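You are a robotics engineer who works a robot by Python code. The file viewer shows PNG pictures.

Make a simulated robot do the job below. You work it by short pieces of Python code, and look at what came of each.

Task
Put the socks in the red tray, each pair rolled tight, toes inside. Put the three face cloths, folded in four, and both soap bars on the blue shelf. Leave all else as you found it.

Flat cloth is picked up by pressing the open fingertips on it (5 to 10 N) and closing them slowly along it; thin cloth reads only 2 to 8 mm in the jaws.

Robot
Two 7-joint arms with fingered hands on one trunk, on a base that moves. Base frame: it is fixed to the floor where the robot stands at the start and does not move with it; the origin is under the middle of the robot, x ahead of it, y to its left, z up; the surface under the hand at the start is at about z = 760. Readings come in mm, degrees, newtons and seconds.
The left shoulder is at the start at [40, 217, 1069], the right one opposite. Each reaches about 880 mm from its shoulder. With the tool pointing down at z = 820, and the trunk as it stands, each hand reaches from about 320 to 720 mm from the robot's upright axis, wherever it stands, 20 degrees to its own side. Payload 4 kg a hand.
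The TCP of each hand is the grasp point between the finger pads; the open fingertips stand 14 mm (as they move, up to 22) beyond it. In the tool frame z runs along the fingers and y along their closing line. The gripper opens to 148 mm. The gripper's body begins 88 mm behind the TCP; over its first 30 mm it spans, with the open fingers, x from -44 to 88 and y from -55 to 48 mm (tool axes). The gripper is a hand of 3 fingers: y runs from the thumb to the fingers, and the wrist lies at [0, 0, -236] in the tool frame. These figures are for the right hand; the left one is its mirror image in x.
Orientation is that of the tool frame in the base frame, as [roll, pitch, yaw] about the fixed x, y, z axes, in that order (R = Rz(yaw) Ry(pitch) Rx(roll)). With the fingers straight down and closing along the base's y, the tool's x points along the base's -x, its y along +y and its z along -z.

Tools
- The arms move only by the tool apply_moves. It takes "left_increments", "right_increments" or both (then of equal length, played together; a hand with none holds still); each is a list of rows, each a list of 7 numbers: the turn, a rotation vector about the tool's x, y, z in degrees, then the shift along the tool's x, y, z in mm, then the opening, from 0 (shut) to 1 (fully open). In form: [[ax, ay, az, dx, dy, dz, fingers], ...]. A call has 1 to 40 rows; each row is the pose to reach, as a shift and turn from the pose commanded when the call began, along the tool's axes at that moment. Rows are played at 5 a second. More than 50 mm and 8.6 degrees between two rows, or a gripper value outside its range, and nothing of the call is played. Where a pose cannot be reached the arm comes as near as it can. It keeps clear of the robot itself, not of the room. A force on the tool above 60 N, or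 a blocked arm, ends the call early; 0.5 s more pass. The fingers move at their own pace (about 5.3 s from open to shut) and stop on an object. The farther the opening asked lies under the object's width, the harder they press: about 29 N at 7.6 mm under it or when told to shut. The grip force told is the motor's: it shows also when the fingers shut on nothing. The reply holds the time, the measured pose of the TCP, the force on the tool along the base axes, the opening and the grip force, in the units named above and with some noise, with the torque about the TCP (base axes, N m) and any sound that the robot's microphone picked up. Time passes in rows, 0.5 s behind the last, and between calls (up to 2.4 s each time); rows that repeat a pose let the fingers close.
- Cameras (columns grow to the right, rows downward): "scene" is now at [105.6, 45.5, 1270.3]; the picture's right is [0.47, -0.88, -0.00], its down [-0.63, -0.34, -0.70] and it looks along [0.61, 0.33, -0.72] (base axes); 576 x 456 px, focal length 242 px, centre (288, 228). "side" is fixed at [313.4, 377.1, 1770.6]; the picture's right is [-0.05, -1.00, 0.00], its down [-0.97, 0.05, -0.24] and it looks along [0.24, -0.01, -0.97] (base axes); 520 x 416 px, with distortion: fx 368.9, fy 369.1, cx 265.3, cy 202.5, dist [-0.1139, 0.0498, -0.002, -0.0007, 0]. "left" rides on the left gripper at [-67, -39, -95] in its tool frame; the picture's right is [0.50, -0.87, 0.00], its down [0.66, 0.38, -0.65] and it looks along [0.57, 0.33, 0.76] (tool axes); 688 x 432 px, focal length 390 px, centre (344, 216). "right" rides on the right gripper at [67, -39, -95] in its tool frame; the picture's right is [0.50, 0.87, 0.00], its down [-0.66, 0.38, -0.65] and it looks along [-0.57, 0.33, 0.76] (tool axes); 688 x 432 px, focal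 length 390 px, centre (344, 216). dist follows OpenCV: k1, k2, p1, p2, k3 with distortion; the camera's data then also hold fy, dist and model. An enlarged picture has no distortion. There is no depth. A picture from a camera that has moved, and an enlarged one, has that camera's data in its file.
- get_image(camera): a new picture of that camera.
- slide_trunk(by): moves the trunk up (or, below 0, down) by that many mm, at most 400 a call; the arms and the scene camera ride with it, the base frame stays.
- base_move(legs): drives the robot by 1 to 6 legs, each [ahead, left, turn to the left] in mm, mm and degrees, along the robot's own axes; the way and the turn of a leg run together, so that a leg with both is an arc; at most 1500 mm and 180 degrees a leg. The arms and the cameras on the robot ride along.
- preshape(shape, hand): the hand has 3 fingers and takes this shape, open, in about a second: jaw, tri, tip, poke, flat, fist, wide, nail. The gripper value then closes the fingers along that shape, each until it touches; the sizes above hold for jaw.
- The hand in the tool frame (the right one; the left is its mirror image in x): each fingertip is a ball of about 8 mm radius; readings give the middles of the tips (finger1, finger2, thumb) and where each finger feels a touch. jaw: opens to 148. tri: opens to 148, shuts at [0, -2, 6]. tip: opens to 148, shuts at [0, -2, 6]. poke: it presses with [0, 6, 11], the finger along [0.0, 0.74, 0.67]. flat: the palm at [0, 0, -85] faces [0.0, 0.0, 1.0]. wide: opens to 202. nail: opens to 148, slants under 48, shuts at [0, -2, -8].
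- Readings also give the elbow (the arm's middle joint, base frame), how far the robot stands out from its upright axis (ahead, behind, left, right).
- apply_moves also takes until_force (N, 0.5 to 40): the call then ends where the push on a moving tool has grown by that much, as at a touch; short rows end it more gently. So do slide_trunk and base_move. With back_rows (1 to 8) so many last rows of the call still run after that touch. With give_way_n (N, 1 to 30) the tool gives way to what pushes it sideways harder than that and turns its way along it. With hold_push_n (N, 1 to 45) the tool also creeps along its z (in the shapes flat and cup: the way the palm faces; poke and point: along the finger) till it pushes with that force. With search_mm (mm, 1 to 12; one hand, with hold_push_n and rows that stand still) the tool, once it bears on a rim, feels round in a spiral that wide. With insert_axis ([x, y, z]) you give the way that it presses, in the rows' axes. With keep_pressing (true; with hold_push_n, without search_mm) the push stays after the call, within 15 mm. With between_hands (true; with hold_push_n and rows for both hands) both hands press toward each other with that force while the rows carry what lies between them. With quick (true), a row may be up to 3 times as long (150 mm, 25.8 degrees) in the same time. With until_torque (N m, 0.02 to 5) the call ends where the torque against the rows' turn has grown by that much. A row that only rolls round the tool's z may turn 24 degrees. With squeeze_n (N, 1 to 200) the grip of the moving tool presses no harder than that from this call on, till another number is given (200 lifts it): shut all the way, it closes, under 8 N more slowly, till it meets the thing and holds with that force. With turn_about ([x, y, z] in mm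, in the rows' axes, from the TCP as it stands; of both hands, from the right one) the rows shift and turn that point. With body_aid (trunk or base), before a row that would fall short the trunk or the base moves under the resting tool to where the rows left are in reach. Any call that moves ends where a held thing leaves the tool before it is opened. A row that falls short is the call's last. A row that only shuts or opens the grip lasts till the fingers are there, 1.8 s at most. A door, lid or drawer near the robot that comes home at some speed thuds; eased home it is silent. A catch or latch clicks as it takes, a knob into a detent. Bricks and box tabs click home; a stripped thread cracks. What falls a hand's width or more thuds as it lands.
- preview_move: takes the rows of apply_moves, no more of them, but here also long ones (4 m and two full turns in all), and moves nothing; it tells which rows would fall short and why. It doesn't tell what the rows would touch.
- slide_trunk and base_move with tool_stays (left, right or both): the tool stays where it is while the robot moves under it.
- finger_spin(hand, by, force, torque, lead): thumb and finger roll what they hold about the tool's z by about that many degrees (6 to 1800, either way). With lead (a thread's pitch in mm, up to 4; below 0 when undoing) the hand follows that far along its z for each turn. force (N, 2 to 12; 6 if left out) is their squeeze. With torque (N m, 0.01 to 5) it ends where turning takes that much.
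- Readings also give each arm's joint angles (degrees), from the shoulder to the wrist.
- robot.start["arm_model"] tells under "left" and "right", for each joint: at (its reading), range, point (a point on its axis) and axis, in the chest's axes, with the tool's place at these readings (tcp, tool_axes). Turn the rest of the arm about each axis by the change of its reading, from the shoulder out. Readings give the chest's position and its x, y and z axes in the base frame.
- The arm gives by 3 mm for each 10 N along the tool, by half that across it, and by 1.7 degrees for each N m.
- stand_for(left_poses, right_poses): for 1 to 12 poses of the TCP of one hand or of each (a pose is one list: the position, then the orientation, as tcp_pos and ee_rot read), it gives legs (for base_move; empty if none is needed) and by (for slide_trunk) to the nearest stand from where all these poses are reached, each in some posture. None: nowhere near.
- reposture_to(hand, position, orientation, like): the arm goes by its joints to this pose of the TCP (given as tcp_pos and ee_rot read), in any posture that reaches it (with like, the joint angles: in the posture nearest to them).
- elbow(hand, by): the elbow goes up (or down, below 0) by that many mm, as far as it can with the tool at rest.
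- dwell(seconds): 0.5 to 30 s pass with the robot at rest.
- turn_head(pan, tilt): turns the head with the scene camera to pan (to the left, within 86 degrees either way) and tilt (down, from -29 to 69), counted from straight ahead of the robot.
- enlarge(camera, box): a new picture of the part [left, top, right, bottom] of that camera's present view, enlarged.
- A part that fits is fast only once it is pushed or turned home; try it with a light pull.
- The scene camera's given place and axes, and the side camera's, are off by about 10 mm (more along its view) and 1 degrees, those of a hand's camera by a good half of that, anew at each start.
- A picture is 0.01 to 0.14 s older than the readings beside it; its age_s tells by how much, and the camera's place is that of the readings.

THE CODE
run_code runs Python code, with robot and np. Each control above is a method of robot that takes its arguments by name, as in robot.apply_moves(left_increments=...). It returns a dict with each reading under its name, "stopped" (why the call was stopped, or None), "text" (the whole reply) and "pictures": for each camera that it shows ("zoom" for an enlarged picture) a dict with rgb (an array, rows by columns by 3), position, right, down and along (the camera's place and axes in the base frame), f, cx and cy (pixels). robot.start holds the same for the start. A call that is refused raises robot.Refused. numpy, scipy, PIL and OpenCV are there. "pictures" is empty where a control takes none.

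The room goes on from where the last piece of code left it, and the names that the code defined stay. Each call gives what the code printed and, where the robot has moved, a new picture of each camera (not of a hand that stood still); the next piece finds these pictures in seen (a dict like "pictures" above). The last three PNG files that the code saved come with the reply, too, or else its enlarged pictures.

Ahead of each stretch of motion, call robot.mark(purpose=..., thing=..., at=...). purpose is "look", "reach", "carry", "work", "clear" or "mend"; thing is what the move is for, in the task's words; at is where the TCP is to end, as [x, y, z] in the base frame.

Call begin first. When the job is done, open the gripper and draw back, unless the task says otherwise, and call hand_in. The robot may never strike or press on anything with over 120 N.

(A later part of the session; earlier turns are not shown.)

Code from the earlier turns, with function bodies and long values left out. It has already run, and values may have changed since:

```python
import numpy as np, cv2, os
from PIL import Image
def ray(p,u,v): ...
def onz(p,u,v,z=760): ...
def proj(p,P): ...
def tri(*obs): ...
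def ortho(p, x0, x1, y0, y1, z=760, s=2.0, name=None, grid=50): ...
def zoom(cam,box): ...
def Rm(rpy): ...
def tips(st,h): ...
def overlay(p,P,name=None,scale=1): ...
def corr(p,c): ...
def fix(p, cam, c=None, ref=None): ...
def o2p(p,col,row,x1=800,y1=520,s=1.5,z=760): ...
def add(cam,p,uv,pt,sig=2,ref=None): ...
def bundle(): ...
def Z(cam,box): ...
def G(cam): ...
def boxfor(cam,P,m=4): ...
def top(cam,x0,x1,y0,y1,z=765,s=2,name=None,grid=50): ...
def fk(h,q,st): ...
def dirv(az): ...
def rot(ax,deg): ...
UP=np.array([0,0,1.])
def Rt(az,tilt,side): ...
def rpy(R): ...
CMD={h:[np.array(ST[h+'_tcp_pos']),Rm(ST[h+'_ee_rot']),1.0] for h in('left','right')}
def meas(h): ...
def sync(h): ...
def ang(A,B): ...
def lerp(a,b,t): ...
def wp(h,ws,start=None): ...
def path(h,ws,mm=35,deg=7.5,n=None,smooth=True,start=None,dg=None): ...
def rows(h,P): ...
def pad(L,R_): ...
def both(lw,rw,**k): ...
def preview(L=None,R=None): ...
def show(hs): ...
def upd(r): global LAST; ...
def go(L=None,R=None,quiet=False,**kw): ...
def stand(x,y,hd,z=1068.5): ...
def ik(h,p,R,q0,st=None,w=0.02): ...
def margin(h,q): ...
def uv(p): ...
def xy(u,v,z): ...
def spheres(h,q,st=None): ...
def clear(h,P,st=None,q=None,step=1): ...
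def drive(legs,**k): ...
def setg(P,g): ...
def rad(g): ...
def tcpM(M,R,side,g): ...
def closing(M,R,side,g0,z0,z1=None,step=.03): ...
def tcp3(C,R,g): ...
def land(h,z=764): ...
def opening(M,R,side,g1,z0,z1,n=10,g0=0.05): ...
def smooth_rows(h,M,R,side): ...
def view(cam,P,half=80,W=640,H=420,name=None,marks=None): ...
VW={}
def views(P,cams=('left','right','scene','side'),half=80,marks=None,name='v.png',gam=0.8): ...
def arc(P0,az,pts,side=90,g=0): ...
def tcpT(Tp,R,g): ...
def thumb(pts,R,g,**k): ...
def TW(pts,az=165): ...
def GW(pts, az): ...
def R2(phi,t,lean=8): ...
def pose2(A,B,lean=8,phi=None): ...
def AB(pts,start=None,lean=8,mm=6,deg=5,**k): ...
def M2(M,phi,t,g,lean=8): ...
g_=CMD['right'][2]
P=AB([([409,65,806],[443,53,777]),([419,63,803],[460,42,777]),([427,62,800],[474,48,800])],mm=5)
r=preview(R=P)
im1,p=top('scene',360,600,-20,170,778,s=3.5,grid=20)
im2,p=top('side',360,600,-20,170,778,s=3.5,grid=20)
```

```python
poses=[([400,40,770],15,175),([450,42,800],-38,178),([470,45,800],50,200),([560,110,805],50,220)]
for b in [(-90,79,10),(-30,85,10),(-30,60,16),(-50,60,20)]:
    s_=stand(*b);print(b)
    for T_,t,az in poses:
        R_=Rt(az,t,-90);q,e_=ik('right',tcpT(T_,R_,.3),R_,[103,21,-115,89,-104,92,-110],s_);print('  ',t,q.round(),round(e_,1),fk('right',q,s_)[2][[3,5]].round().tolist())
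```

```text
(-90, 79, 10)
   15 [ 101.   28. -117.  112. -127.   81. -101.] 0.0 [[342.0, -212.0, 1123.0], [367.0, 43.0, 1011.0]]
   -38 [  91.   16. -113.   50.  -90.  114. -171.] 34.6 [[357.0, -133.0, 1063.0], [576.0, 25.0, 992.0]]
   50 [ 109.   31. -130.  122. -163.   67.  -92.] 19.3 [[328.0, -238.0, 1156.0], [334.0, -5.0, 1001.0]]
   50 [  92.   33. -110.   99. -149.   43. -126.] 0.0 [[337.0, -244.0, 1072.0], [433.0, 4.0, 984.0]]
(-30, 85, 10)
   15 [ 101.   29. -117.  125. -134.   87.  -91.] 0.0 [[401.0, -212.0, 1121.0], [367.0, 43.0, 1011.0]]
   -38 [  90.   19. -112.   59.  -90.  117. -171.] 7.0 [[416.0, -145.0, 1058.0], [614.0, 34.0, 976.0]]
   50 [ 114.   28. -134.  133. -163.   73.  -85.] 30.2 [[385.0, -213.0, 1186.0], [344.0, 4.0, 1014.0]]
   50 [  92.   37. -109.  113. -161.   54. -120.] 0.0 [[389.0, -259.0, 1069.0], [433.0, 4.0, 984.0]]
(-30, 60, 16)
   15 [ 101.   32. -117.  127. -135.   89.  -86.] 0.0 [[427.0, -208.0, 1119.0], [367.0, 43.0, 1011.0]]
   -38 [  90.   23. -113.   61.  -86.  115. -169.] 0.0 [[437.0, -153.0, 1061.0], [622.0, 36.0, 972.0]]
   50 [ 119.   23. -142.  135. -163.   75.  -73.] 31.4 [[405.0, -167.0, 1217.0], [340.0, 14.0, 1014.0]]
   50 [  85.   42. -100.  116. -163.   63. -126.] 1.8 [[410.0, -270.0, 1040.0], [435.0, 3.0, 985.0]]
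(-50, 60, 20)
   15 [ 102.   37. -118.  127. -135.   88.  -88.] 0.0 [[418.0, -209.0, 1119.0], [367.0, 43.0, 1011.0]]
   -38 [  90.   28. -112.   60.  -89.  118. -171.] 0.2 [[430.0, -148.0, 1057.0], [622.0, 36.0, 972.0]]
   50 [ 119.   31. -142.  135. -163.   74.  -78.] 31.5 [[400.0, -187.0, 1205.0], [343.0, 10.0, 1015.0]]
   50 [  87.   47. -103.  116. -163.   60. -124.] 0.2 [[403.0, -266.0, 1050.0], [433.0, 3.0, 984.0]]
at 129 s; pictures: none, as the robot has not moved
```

```python
def tcpF(Tp,R,g,a=150,k=1.): return np.array(Tp,float)-R@np.array([k*rad(g)*np.cos(np.radians(a)),k*rad(g)*np.sin(np.radians(a)),6])
poses=[([400,40,770],15,175),([450,42,800],-45,178),([470,45,800],50,195),([500,60,805],50,220),([560,110,805],50,220)]
for b in [(-90,79,10),(-50,85,10),(-50,90,2),(-30,130,6)]:
    s_=stand(*b);print(b)
    for T_,t,az in poses:
        R_=Rt(az,t,150);q,e_=ik('right',tcpF(T_,R_,.3),R_,[103,21,-115,89,-104,92,10],s_);print('  ',t,q.round(),round(e_,1),fk('right',q,s_)[2][[3,5]].round().tolist())
```

```text
(-90, 79, 10)
   15 [ 101.   28. -117.  112. -127.   81.   19.] 0.0 [[342.0, -212.0, 1123.0], [367.0, 43.0, 1011.0]]
   -45 [  83.    0. -126.   11. -101.  150.  -98.] 23.2 [[342.0, -40.0, 1012.0], [610.0, 25.0, 967.0]]
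   50 [ 116.   21. -141.  122. -163.   67.   45.] 18.1 [[328.0, -181.0, 1199.0], [326.0, 14.0, 999.0]]
   50 [  92.   44. -110.  116. -159.   51.   -3.] 0.0 [[309.0, -305.0, 1068.0], [373.0, -47.0, 984.0]]
   50 [  92.   33. -110.   99. -149.   43.   -6.] 0.0 [[337.0, -244.0, 1072.0], [433.0, 3.0, 984.0]]
(-50, 85, 10)
   15 [ 101.   29. -117.  121. -132.   85.   26.] 0.0 [[381.0, -213.0, 1122.0], [367.0, 43.0, 1011.0]]
   -45 [  85.    4. -126.   24.  -95.  146.  -90.] 0.3 [[389.0, -59.0, 1022.0], [642.0, 35.0, 950.0]]
   50 [ 118.   18. -143.  130. -163.   71.   50.] 24.8 [[363.0, -159.0, 1217.0], [331.0, 22.0, 1006.0]]
   50 [  74.   48.  -88.  124. -163.   67.  -19.] 0.8 [[327.0, -322.0, 999.0], [374.0, -47.0, 984.0]]
   50 [  92.   36. -109.  109. -157.   50.   -2.] 0.0 [[371.0, -255.0, 1070.0], [433.0, 3.0, 984.0]]
(-50, 90, 2)
   15 [ 101.   20. -115.  114. -129.   82.   21.] 0.0 [[352.0, -213.0, 1123.0], [367.0, 43.0, 1011.0]]
   -45 [  83.   -8. -126.   11. -104.  153. -101.] 16.3 [[353.0, -38.0, 1009.0], [620.0, 28.0, 962.0]]
   50 [ 115.   13. -138.  124. -163.   68.   46.] 20.0 [[338.0, -176.0, 1204.0], [328.0, 16.0, 1001.0]]
   50 [  91.   37. -108.  118. -161.   53.   -3.] 0.0 [[317.0, -308.0, 1064.0], [373.0, -47.0, 984.0]]
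   50 [  91.   26. -108.  102. -151.   46.   -6.] 0.0 [[346.0, -248.0, 1069.0], [433.0, 3.0, 984.0]]
(-30, 130, 6)
   15 [ 102.   32. -117.  125. -134.   84.   24.] 0.0 [[373.0, -214.0, 1121.0], [367.0, 43.0, 1011.0]]
   -45 [  88.    9. -124.   38.  -92.  137.  -80.] 0.1 [[401.0, -74.0, 1040.0], [642.0, 35.0, 950.0]]
   50 [ 113.   30. -134.  133. -163.   73.   34.] 30.0 [[360.0, -209.0, 1181.0], [341.0, 14.0, 1014.0]]
   50 [  87.   50. -105.  127. -163.   56.   -8.] 0.0 [[318.0, -313.0, 1048.0], [373.0, -47.0, 984.0]]
   50 [  91.   39. -109.  112. -157.   49.   -4.] 0.0 [[359.0, -252.0, 1067.0], [433.0, 3.0, 984.0]]
at 129 s; pictures: none, as the robot has not moved
```

```python
robot.mark(purpose='work',thing='green socks',at=[415,40,782])
gprev=CMD['right'][2]
drive([[45,3,0]],tool_stays='both')
def FW(pts,a=150): return [(tcpF(p,Rt(az,t,a),g,a),Rt(az,t,a),g) for p,az,t,g in pts]
ws=[(CMD['right'][0]+[-6,0,22],None,.26)]+FW([([392,42,815],175,15,.27),([386,42,790],175,15,.27)])
P=path('right',ws,mm=14,deg=8)+path('right',FW([([387,42,770.5],175,15,.27)]),mm=7,start=list(ws[-1]))
r=preview(R=P)
if 'every row' in r['text']: go(R=P)
views([420,40,780])
```

```text
None [-46.3, 91.8, 10.0] [-43.2, 92.4, 1068.9]
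every row is in reach
right fingertips at the last pose, as now bent (base frame): [[426.0, 14.0, 781.0], [387.0, 43.0, 770.0], [431.0, 64.0, 781.0]]
["right joints allow a turn about the tool's z of: [170.0, -220.0]"]
t 134.9
right pos [413.6, 40.3, 783.2] rot [-172.3, -13.0, -35.7] F [0.0, -0.3, 0.1] w 39.4 gF 0.1 q [94.7, 31.8, -107.7, 124.7, -139.5, 96.2, 22.0] err [ 1.2  0.5 -0.3] 0.2
   tips [[425.8, 14.9, 781.3], [388.3, 41.8, 770.3], [430.8, 63.8, 781.1]] {}
at 135 s; pictures: scene, right, side, v.png
```

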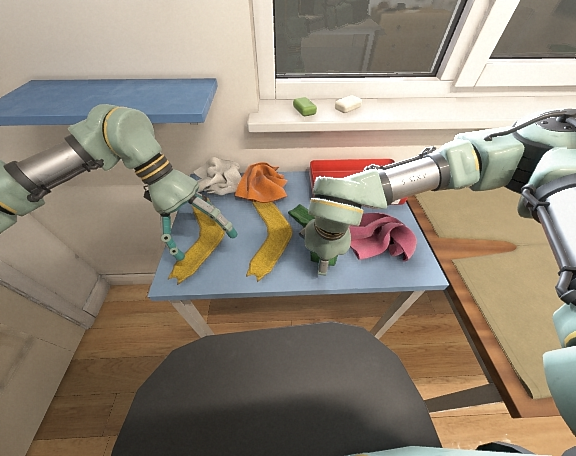

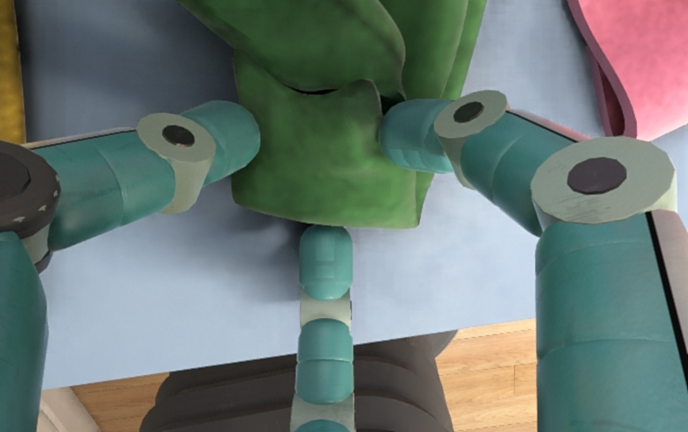

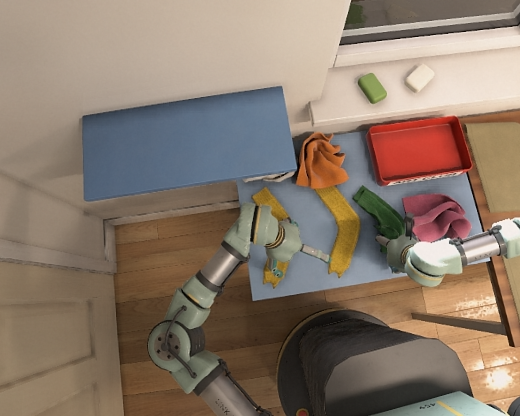

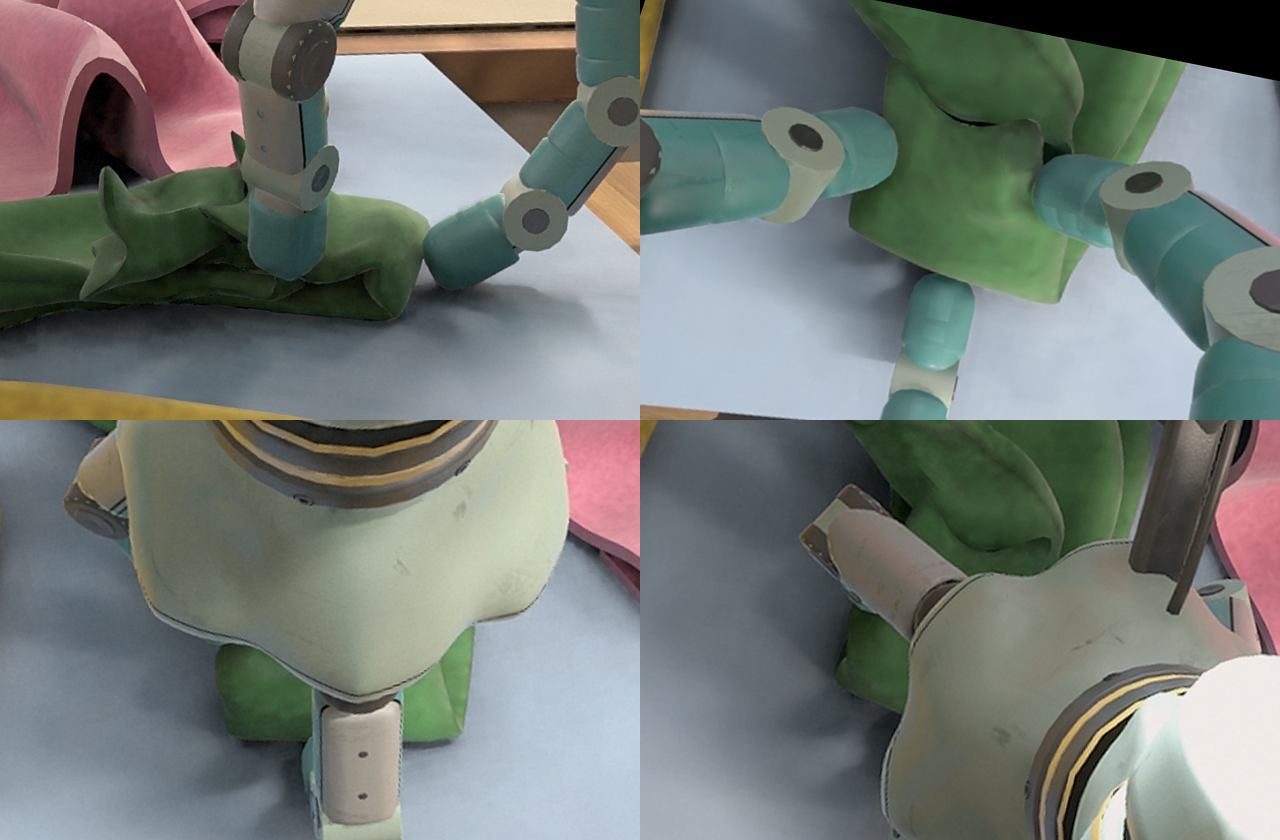

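```python
P=path('right',FW([([397,41,770],175,16,.17),([405,40,770.5],175,18,.08)]),mm=4,deg=5,dg=.034,smooth=False)
P+=[[P[-1][0]+[1,0,0],P[-1][1],0.]]*2
go(R=P,squeeze_n=5)
views([425,40,780],('left','right'),name='a.png')
Pg,Rg=CMD['right'][0].copy(),CMD['right'][1].copy()
def flip(Pg,Rg,az,pts,g=0.): return [(Pg+dirv(az)*s+UP*h,rot(dirv(az+90),a)@Rg,g) for s,h,a in pts]
P=path('right',flip(Pg,Rg,13,[(6,20,14),(20,36,28),(40,43,42)]),mm=7,deg=5)
r=preview(R=P)
if 'every row' in r['text']: go(R=P)
views([460,45,790])
```

```text
["right joints allow a turn about the tool's z of: [170.0, -230.0]"]
t 137.4
right pos [418.1, 39.7, 780.2] rot [-170.8, -15.3, -36.3] F [-0.1, -0.6, 1.0] w 20.0 gF 5.0 q [94.6, 31.4, -109.0, 125.6, -143.2, 96.8, 24.0] err [ 0.8  0.7 -0.3] 0.2
   tips [[424.8, 29.0, 779.5], [407.1, 41.0, 773.3], [427.0, 51.4, 778.5]] {}
every row is in reach
right fingertips at the last pose, as now bent (base frame): [[462.0, 37.0, 820.0], [444.0, 50.0, 825.0], [462.0, 59.0, 814.0]]
["right joints allow a turn about the tool's z of: [230.0, -130.0]"]
t 139.9
right pos [456.8, 49.4, 823.3] rot [157.6, 12.8, -35.6] F [-0.6, 0.1, 0.8] w 19.4 gF 5.1 q [98.2, 17.2, -112.0, 73.2, -100.4, 116.2, -34.6] err [ 0.5  1.4 -0.2] 0.3
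   tips [[461.4, 38.4, 820.9], [445.1, 50.9, 824.4], [461.8, 60.2, 814.4]] {}
at 140 s; pictures: scene, right, side, a.png, v.png
```

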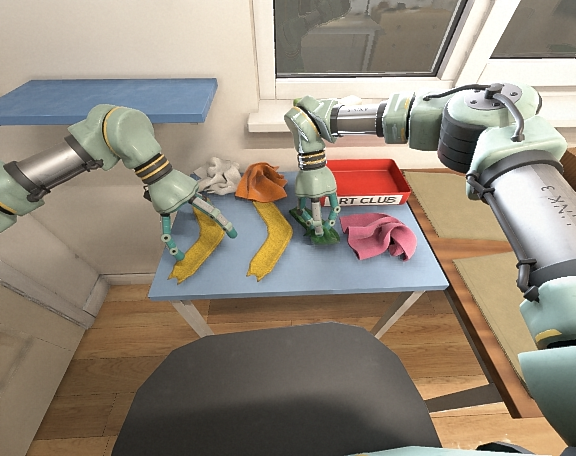

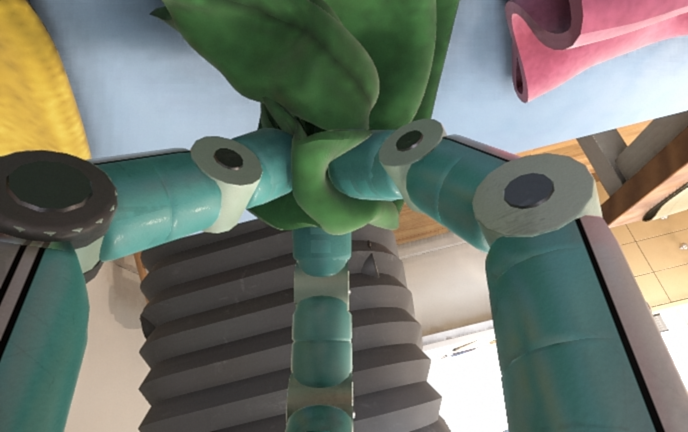

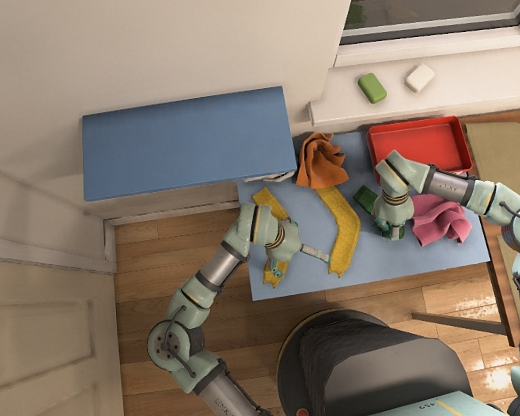

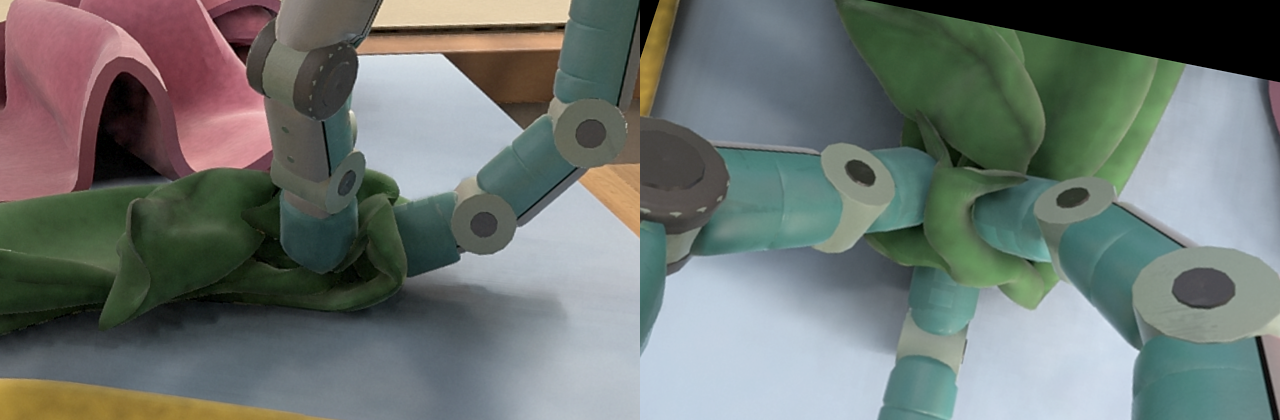

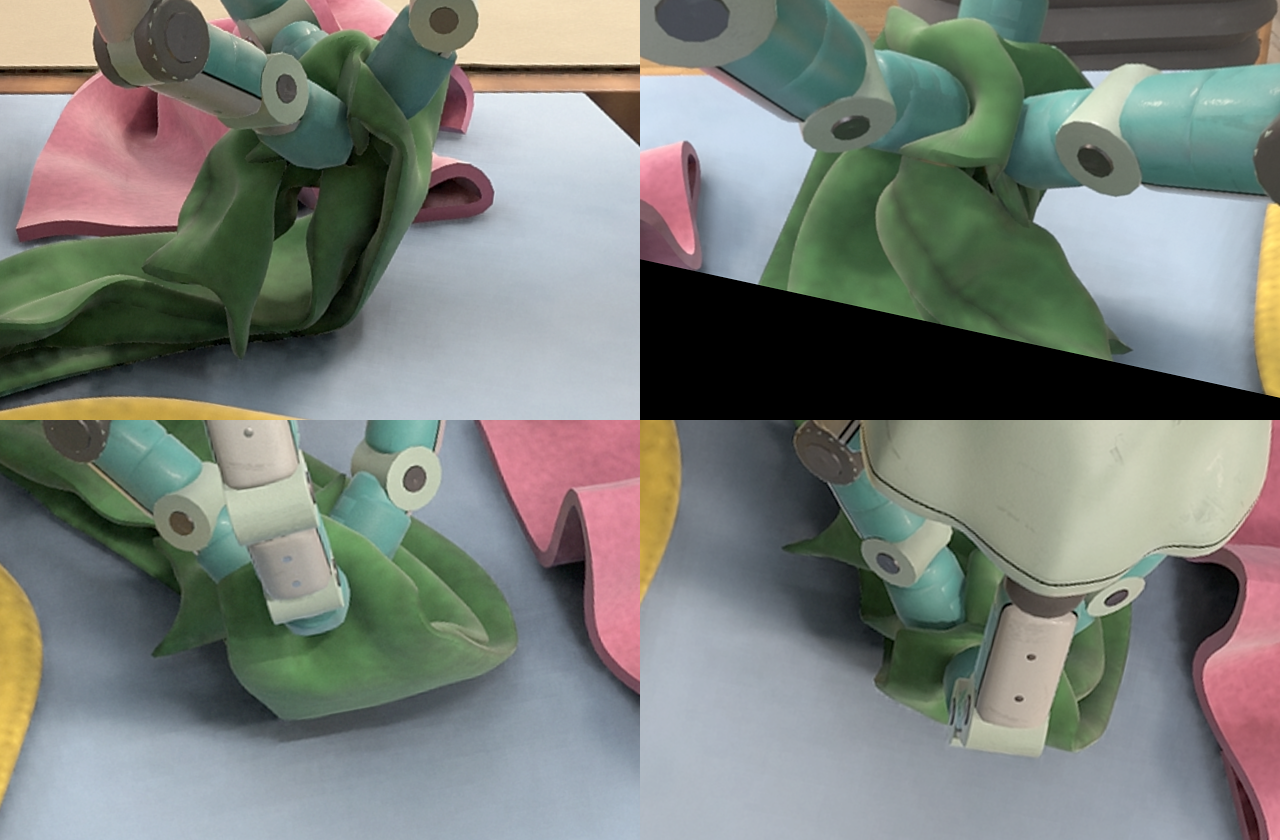

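```python
p1,R1=CMD['right'][0].copy(),CMD['right'][1].copy()
R_=rot(UP,-36)@rot(dirv(103),12)@R1
P=path('right',[(p1+[0,-10,3],R_,0.)],mm=6,deg=5)
r=preview(R=P)
if 'every row' in r['text']: go(R=P)
views([470,45,790])
```

```text
every row is in reach
right fingertips at the last pose, as now bent (base frame): [[453.0, 28.0, 823.0], [449.0, 46.0, 830.0], [466.0, 45.0, 816.0]]
["right joints allow a turn about the tool's z of: [180.0, -150.0]"]
t 142.0
right pos [458.1, 38.8, 826.4] rot [148.2, 20.8, -74.4] F [-1.0, 0.6, 1.4] w 19.4 gF 4.9 q [91.6, 25.4, -104.7, 65.1, -89.4, 117.7, -14.3] err [ 1.8  0.8 -0.1] 0.3
   tips [[454.9, 28.2, 821.6], [449.9, 46.7, 829.8], [466.7, 45.4, 816.2]] {}
at 142 s; pictures: scene, right, side, v.png
```

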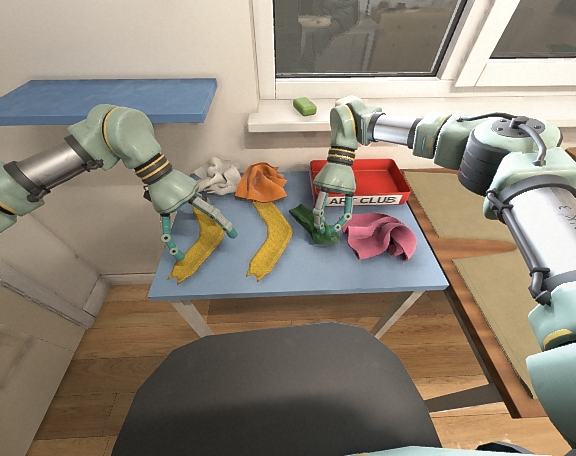

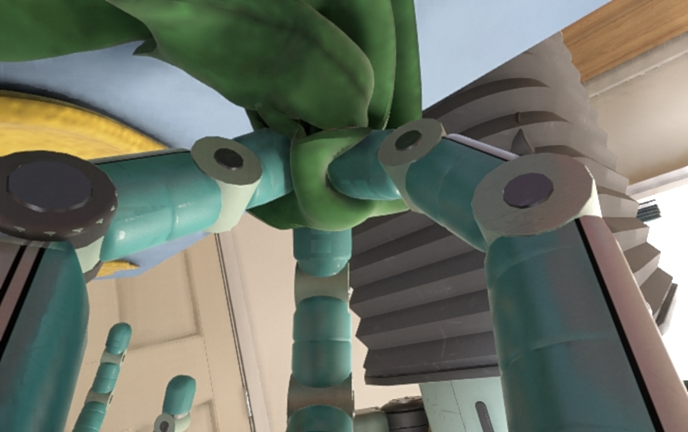

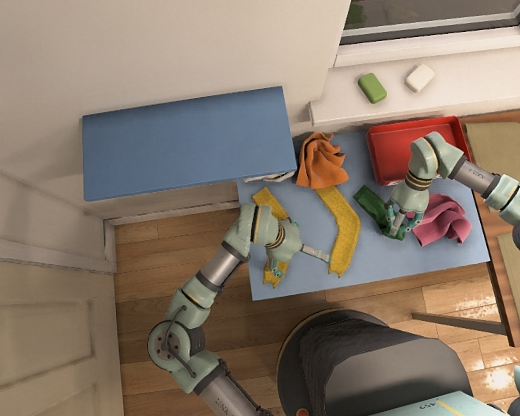

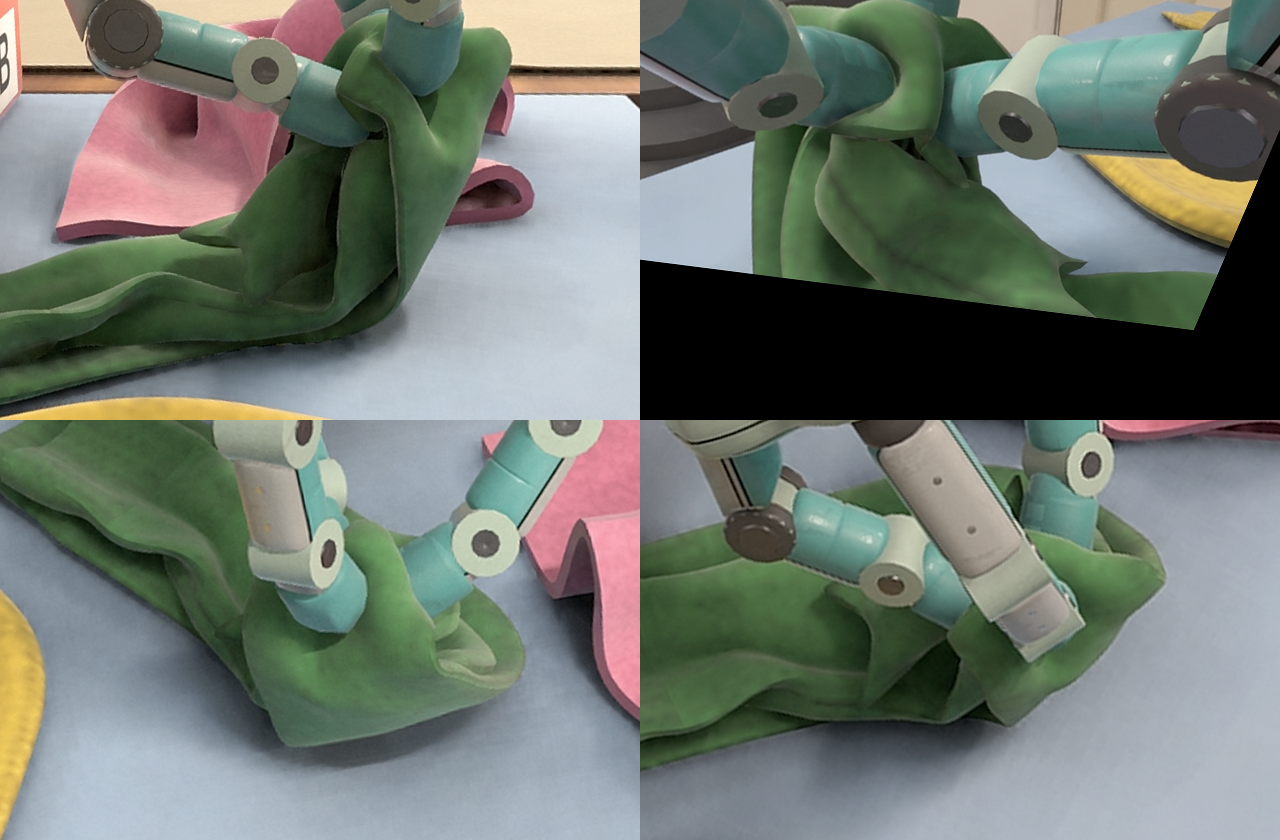

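```python
p2,R2_=CMD['right'][0].copy(),CMD['right'][1].copy()
ws=[([461,39,813],R2_,0.),([474,43,806],rot(UP,10)@R2_,0.),([489,50,803],rot(UP,36)@R2_,0.),([503,58,797],Rt(208,-33,150),0.)]
P=path('right',ws,mm=6,deg=5)
r=preview(R=P)
print([ (p+R@np.array([76,-44,-106])).round().tolist() for p,R,g in P[::3]])
if 'every row' in r['text']: go(R=P)
views([490,50,785])
```

```text
every row is in reach
right fingertips at the last pose, as now bent (base frame): [[511.0, 52.0, 791.0], [494.0, 54.0, 800.0], [502.0, 71.0, 790.0]]
[[574.0, -27.0, 857.0], [591.0, -11.0, 845.0], [612.0, 26.0, 841.0], [621.0, 63.0, 839.0], [623.0, 94.0, 837.0], [619.0, 120.0, 838.0]]
["right joints allow a turn about the tool's z of: [290.0, -70.0]"]
t 146.5
right pos [503.5, 59.0, 796.8] rot [162.0, 28.2, -6.8] F [-0.1, 0.3, 0.8] w 15.1 gF 4.4 q [92.8, 0.9, -126.5, 36.0, -99.3, 131.1, -96.7] err [ 0.5  1.  -0.2] 0.3
   tips [[509.9, 51.6, 790.7], [493.6, 54.3, 799.5], [501.3, 69.1, 790.4]] {}
at 146 s; pictures: scene, right, side, v.png
```

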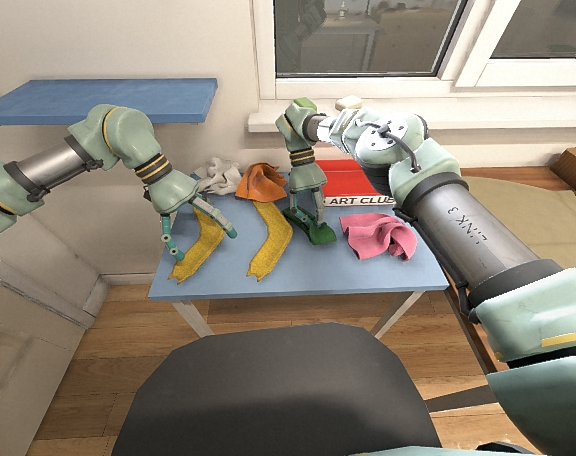

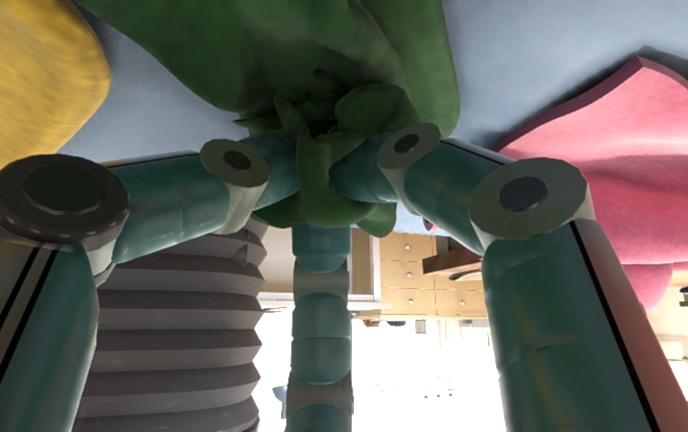

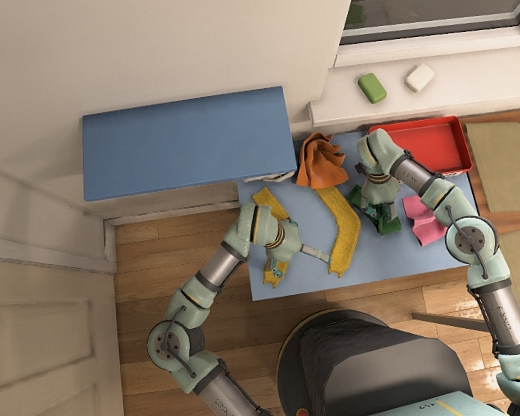

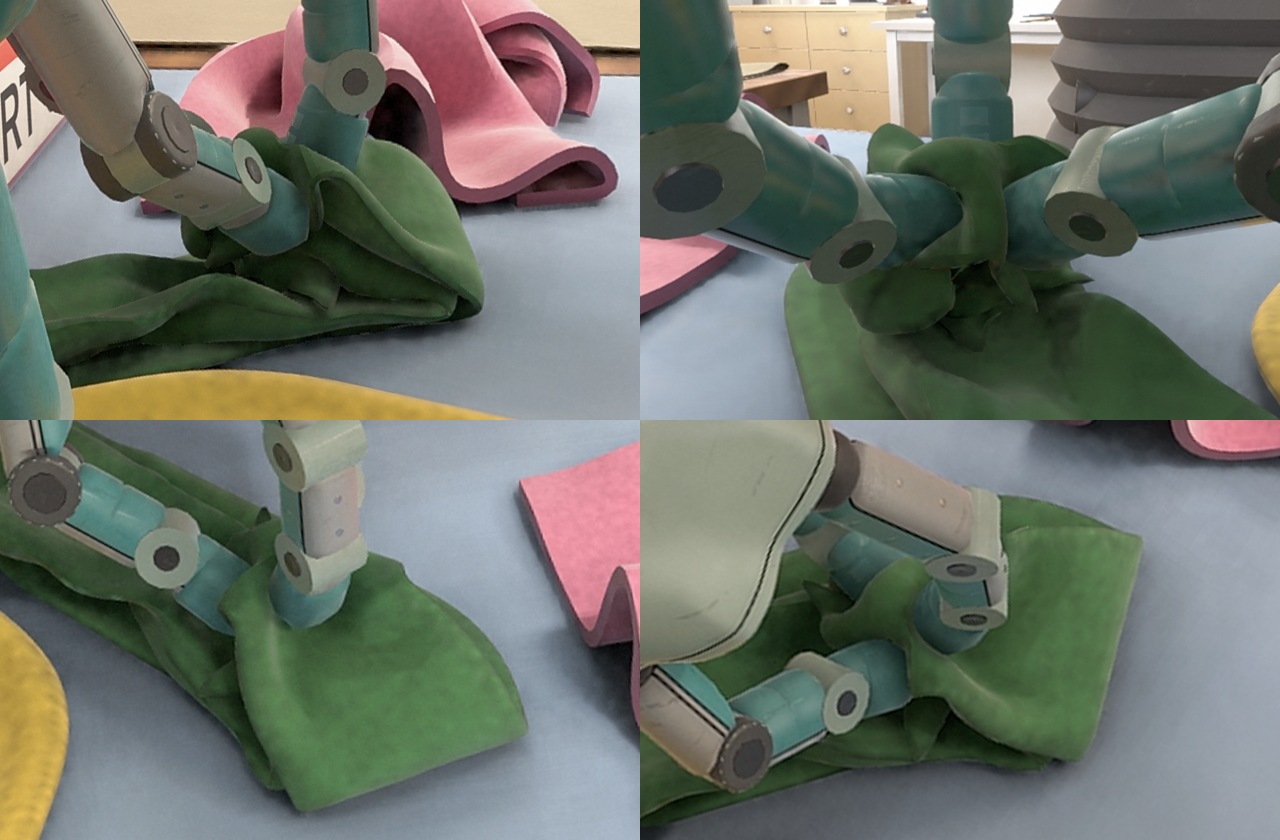

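```python
CMD['right'][2]=.06
P=path('right',FW([([500,58,798],210,-33,.07),([505,61,796],211,-22,.16),([509,64,792],212,-5,.27),([511,65,790],213,15,.28)]),mm=5,deg=5,dg=.035,smooth=False)
r=preview(R=P)
if 'every row' in r['text']: go(R=P)
views([490,50,785])
```

```text
every row is in reach
right fingertips at the last pose, as now bent (base frame): [[544.0, 75.0, 800.0], [525.0, 75.0, 796.0], [534.0, 92.0, 801.0]]
["right joints allow a turn about the tool's z of: [240.0, -140.0]"]
t 150.3
right pos [533.6, 80.1, 802.8] rot [-172.3, -13.0, 2.1] F [-0.2, -0.6, 0.2] w 40.0 gF 0.1 q [94.3, 30.0, -103.3, 96.7, -121.6, 80.0, -36.4] err [ 0.6  0.8 -0.4] 0.1
   tips [[559.6, 68.8, 800.6], [512.8, 65.9, 789.5], [533.1, 109.6, 800.7]] {}
at 150 s; pictures: scene, right, side, v.png
```

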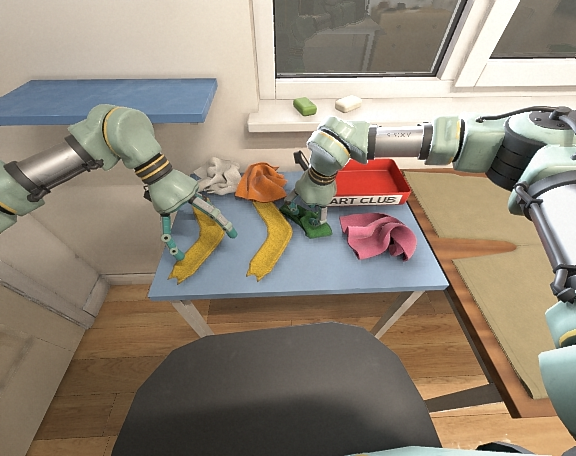

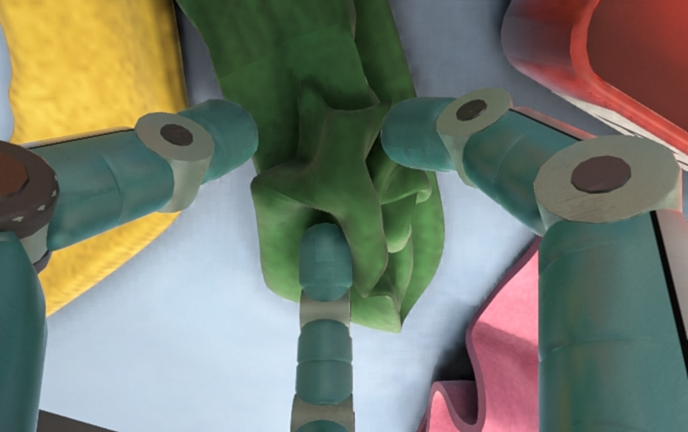

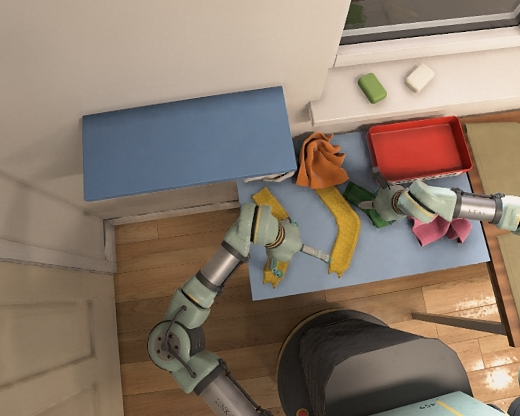

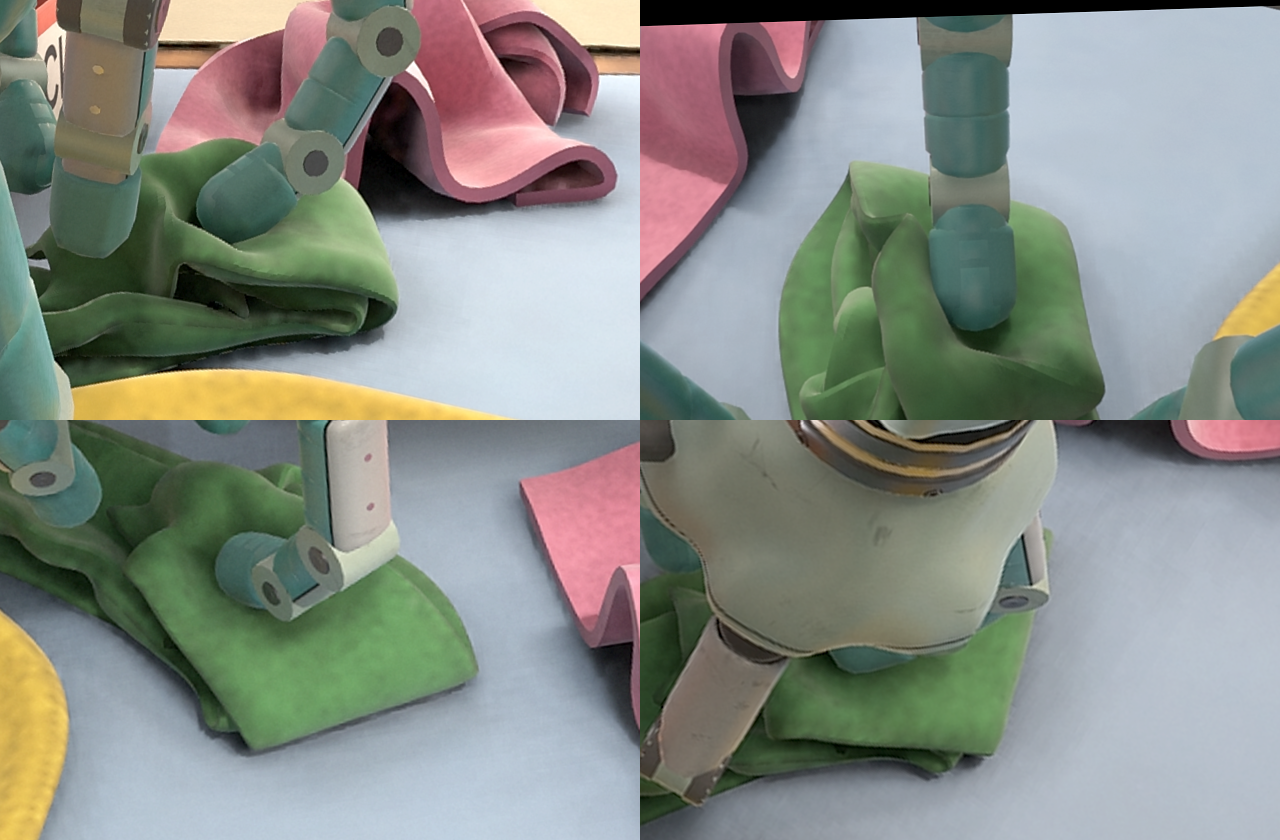

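```python
P=path('right',FW([([506,62,812],213,15,.28),([480,45,822],213,12,.24)]),mm=8,deg=5)
go(R=P)
views([505,60,785])
im1,p=top('scene',420,620,-20,170,780,s=3.5,grid=20)
im2=ortho(G('right'),420,620,-20,170,780,3.5,grid=20)
Image.fromarray(np.hstack([im1,im2])).save('a.png')
```

```text
["right joints allow a turn about the tool's z of: [240.0, -140.0]"]
t 152.2
right pos [500.7, 58.6, 832.6] rot [-173.8, -10.5, 2.4] F [0.0, -1.0, -0.8] w 34.2 gF 0.0 q [98.7, 33.5, -103.3, 104.0, -119.0, 85.1, -36.0] err [ 0.6  0.6 -0.6] 0.2
   tips [[524.1, 47.3, 829.3], [480.4, 45.8, 821.4], [501.2, 84.6, 829.5]] {}
at 152 s; pictures: scene, right, side, v.png, a.png
```

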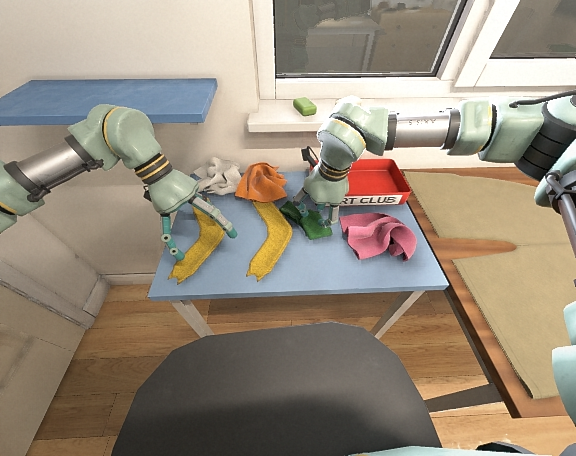

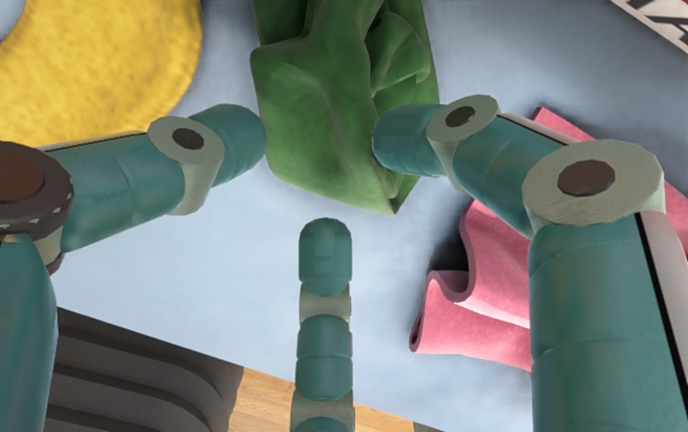

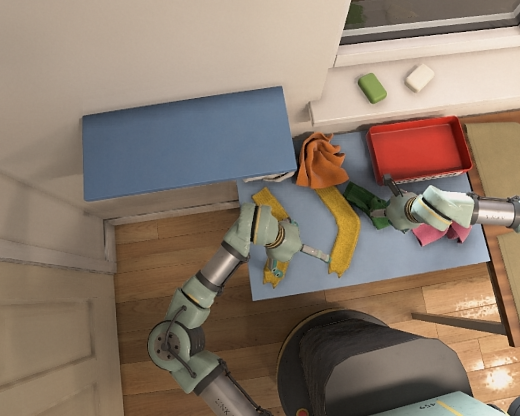

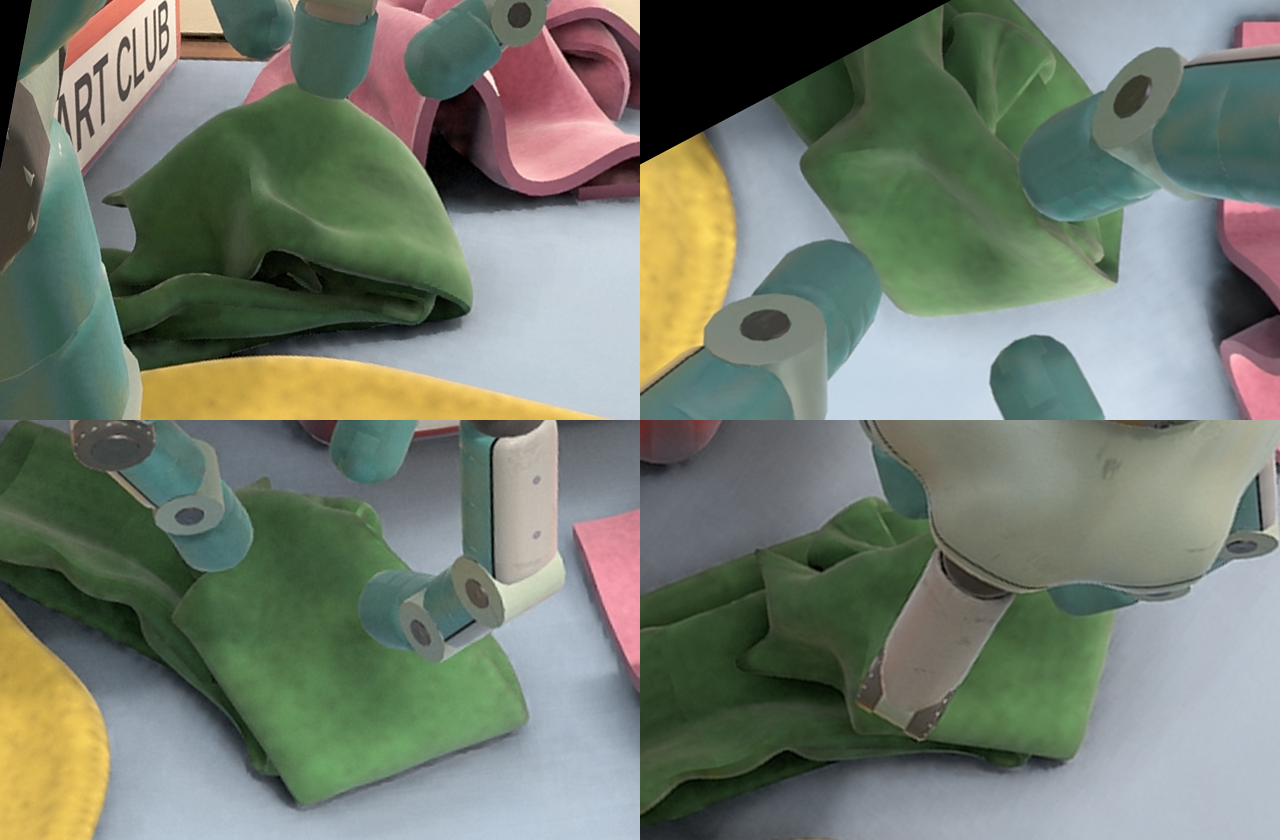

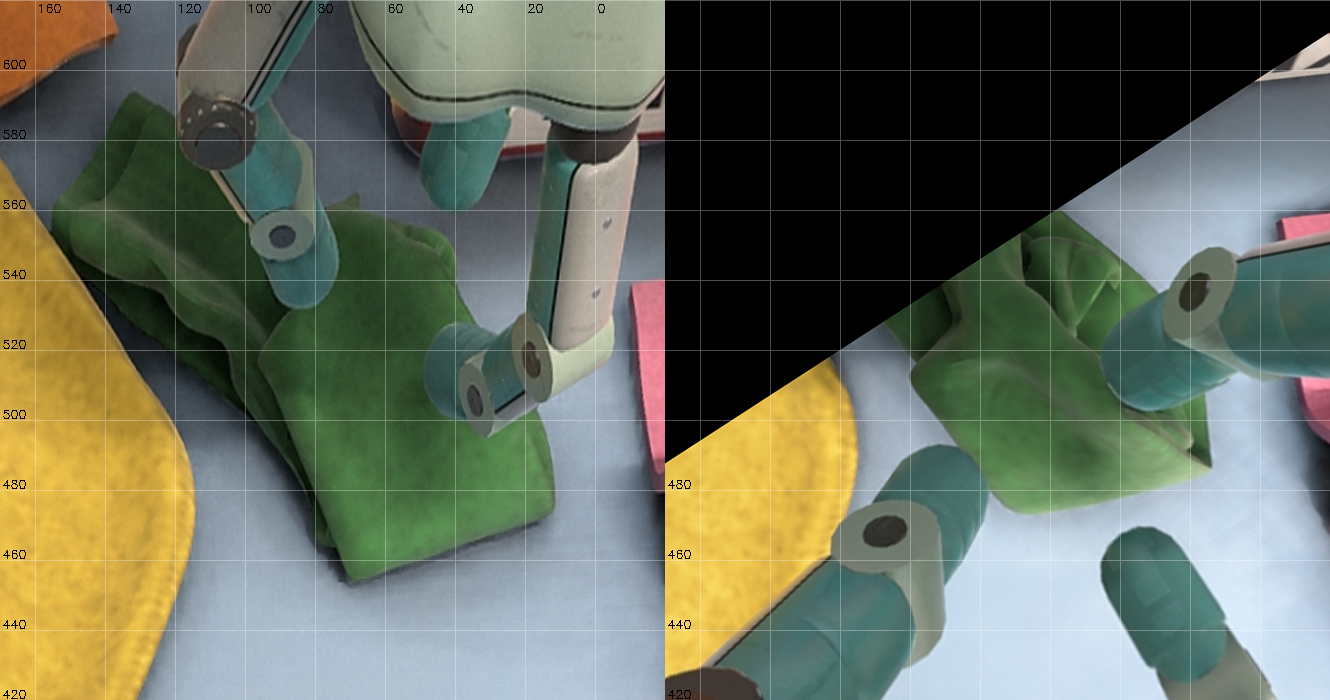

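```python
robot.mark(purpose='mend',thing='green socks',at=[400,65,830])
P=path('right',FW([([530,82,812],213,28,.2),([531,82,782],213,30,.2)]),mm=10,deg=6)
P+=path('right',FW([([480,52,786],205,30,.2),([440,48,786],190,28,.2),([395,62,790],175,25,.2),([375,70,815],170,22,.2)]),mm=12,deg=6,start=P[-1])
r=preview(R=P)
if 'every row' in r['text']: go(R=P)
views([440,60,775],half=130)
```

```text
every row is in reach
right fingertips at the last pose, as now bent (base frame): [[404.0, 43.0, 828.0], [373.0, 71.0, 814.0], [413.0, 87.0, 828.0]]
["right joints allow a turn about the tool's z of: [160.0, -240.0]"]
t 157.5
right pos [394.1, 67.6, 828.8] rot [-168.5, -19.2, -42.0] F [1.0, -0.4, -1.1] w 30.2 gF 0.1 q [93.9, 25.0, -99.0, 129.9, -149.5, 117.0, 26.2] err [ 0.5  0.9 -0.3] 0.3
   tips [[403.5, 45.9, 828.1], [375.4, 71.3, 813.5], [410.0, 85.0, 827.3]] {}
at 157 s; pictures: scene, right, side, v.png
```

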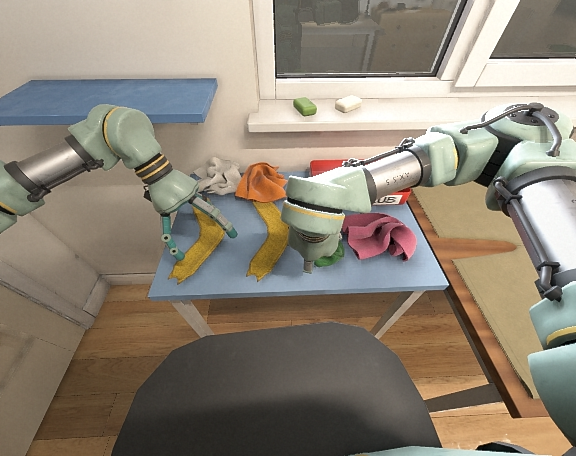

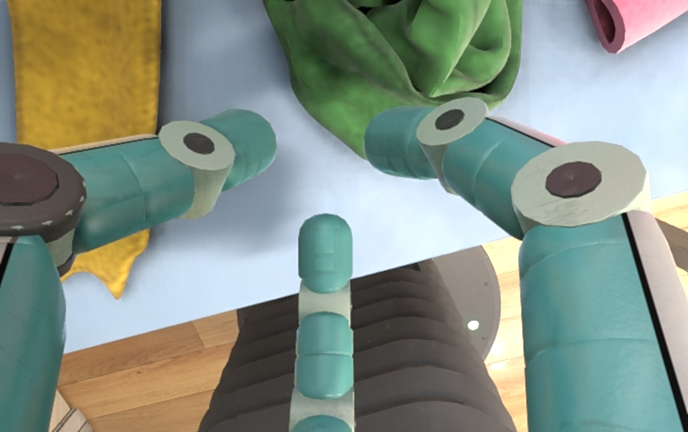

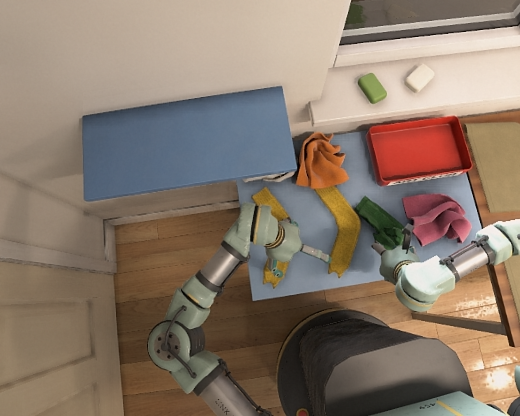

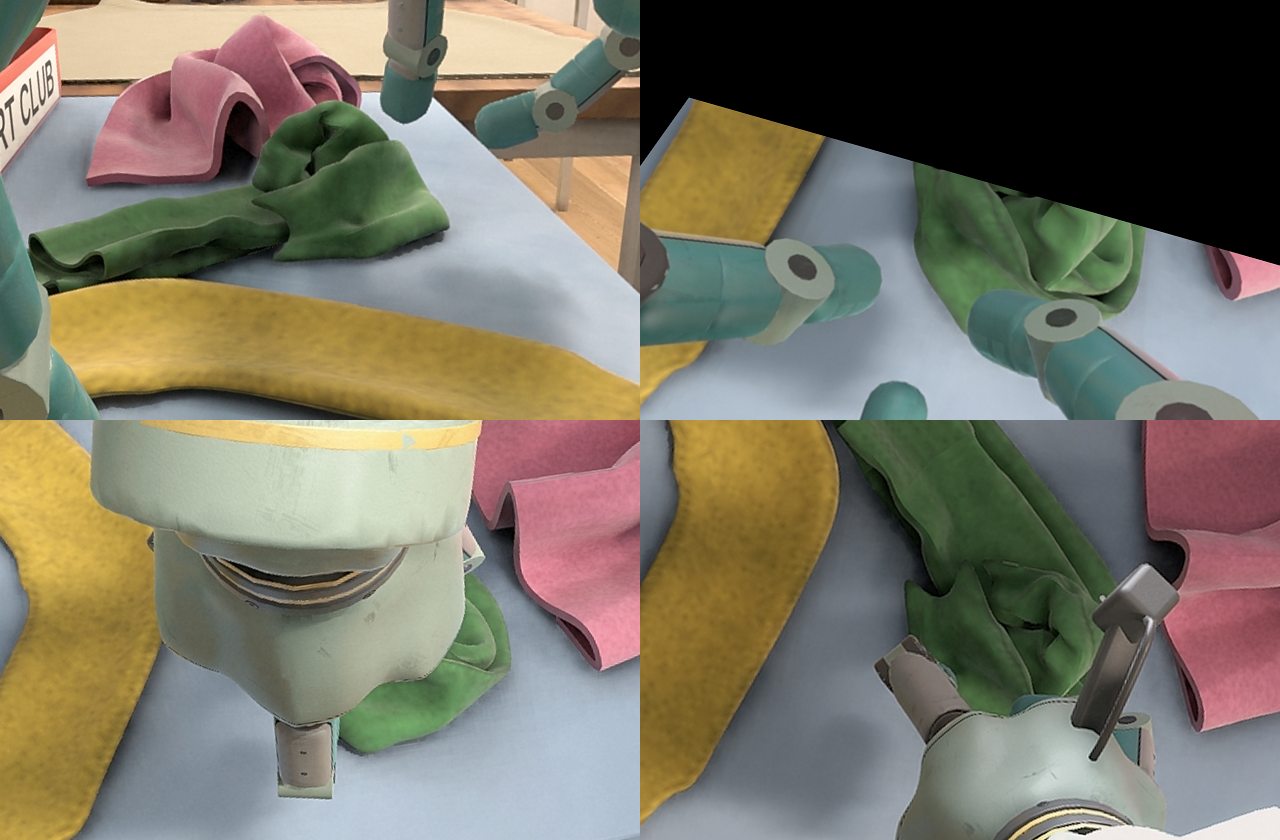

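```python
views([445,35,785],('left','side'),half=60,name='b.png')
im2,p=top('side',380,600,-30,190,770,s=4,grid=20,name='a.png')
```

```text
at 157 s; pictures: b.png, a.png
```

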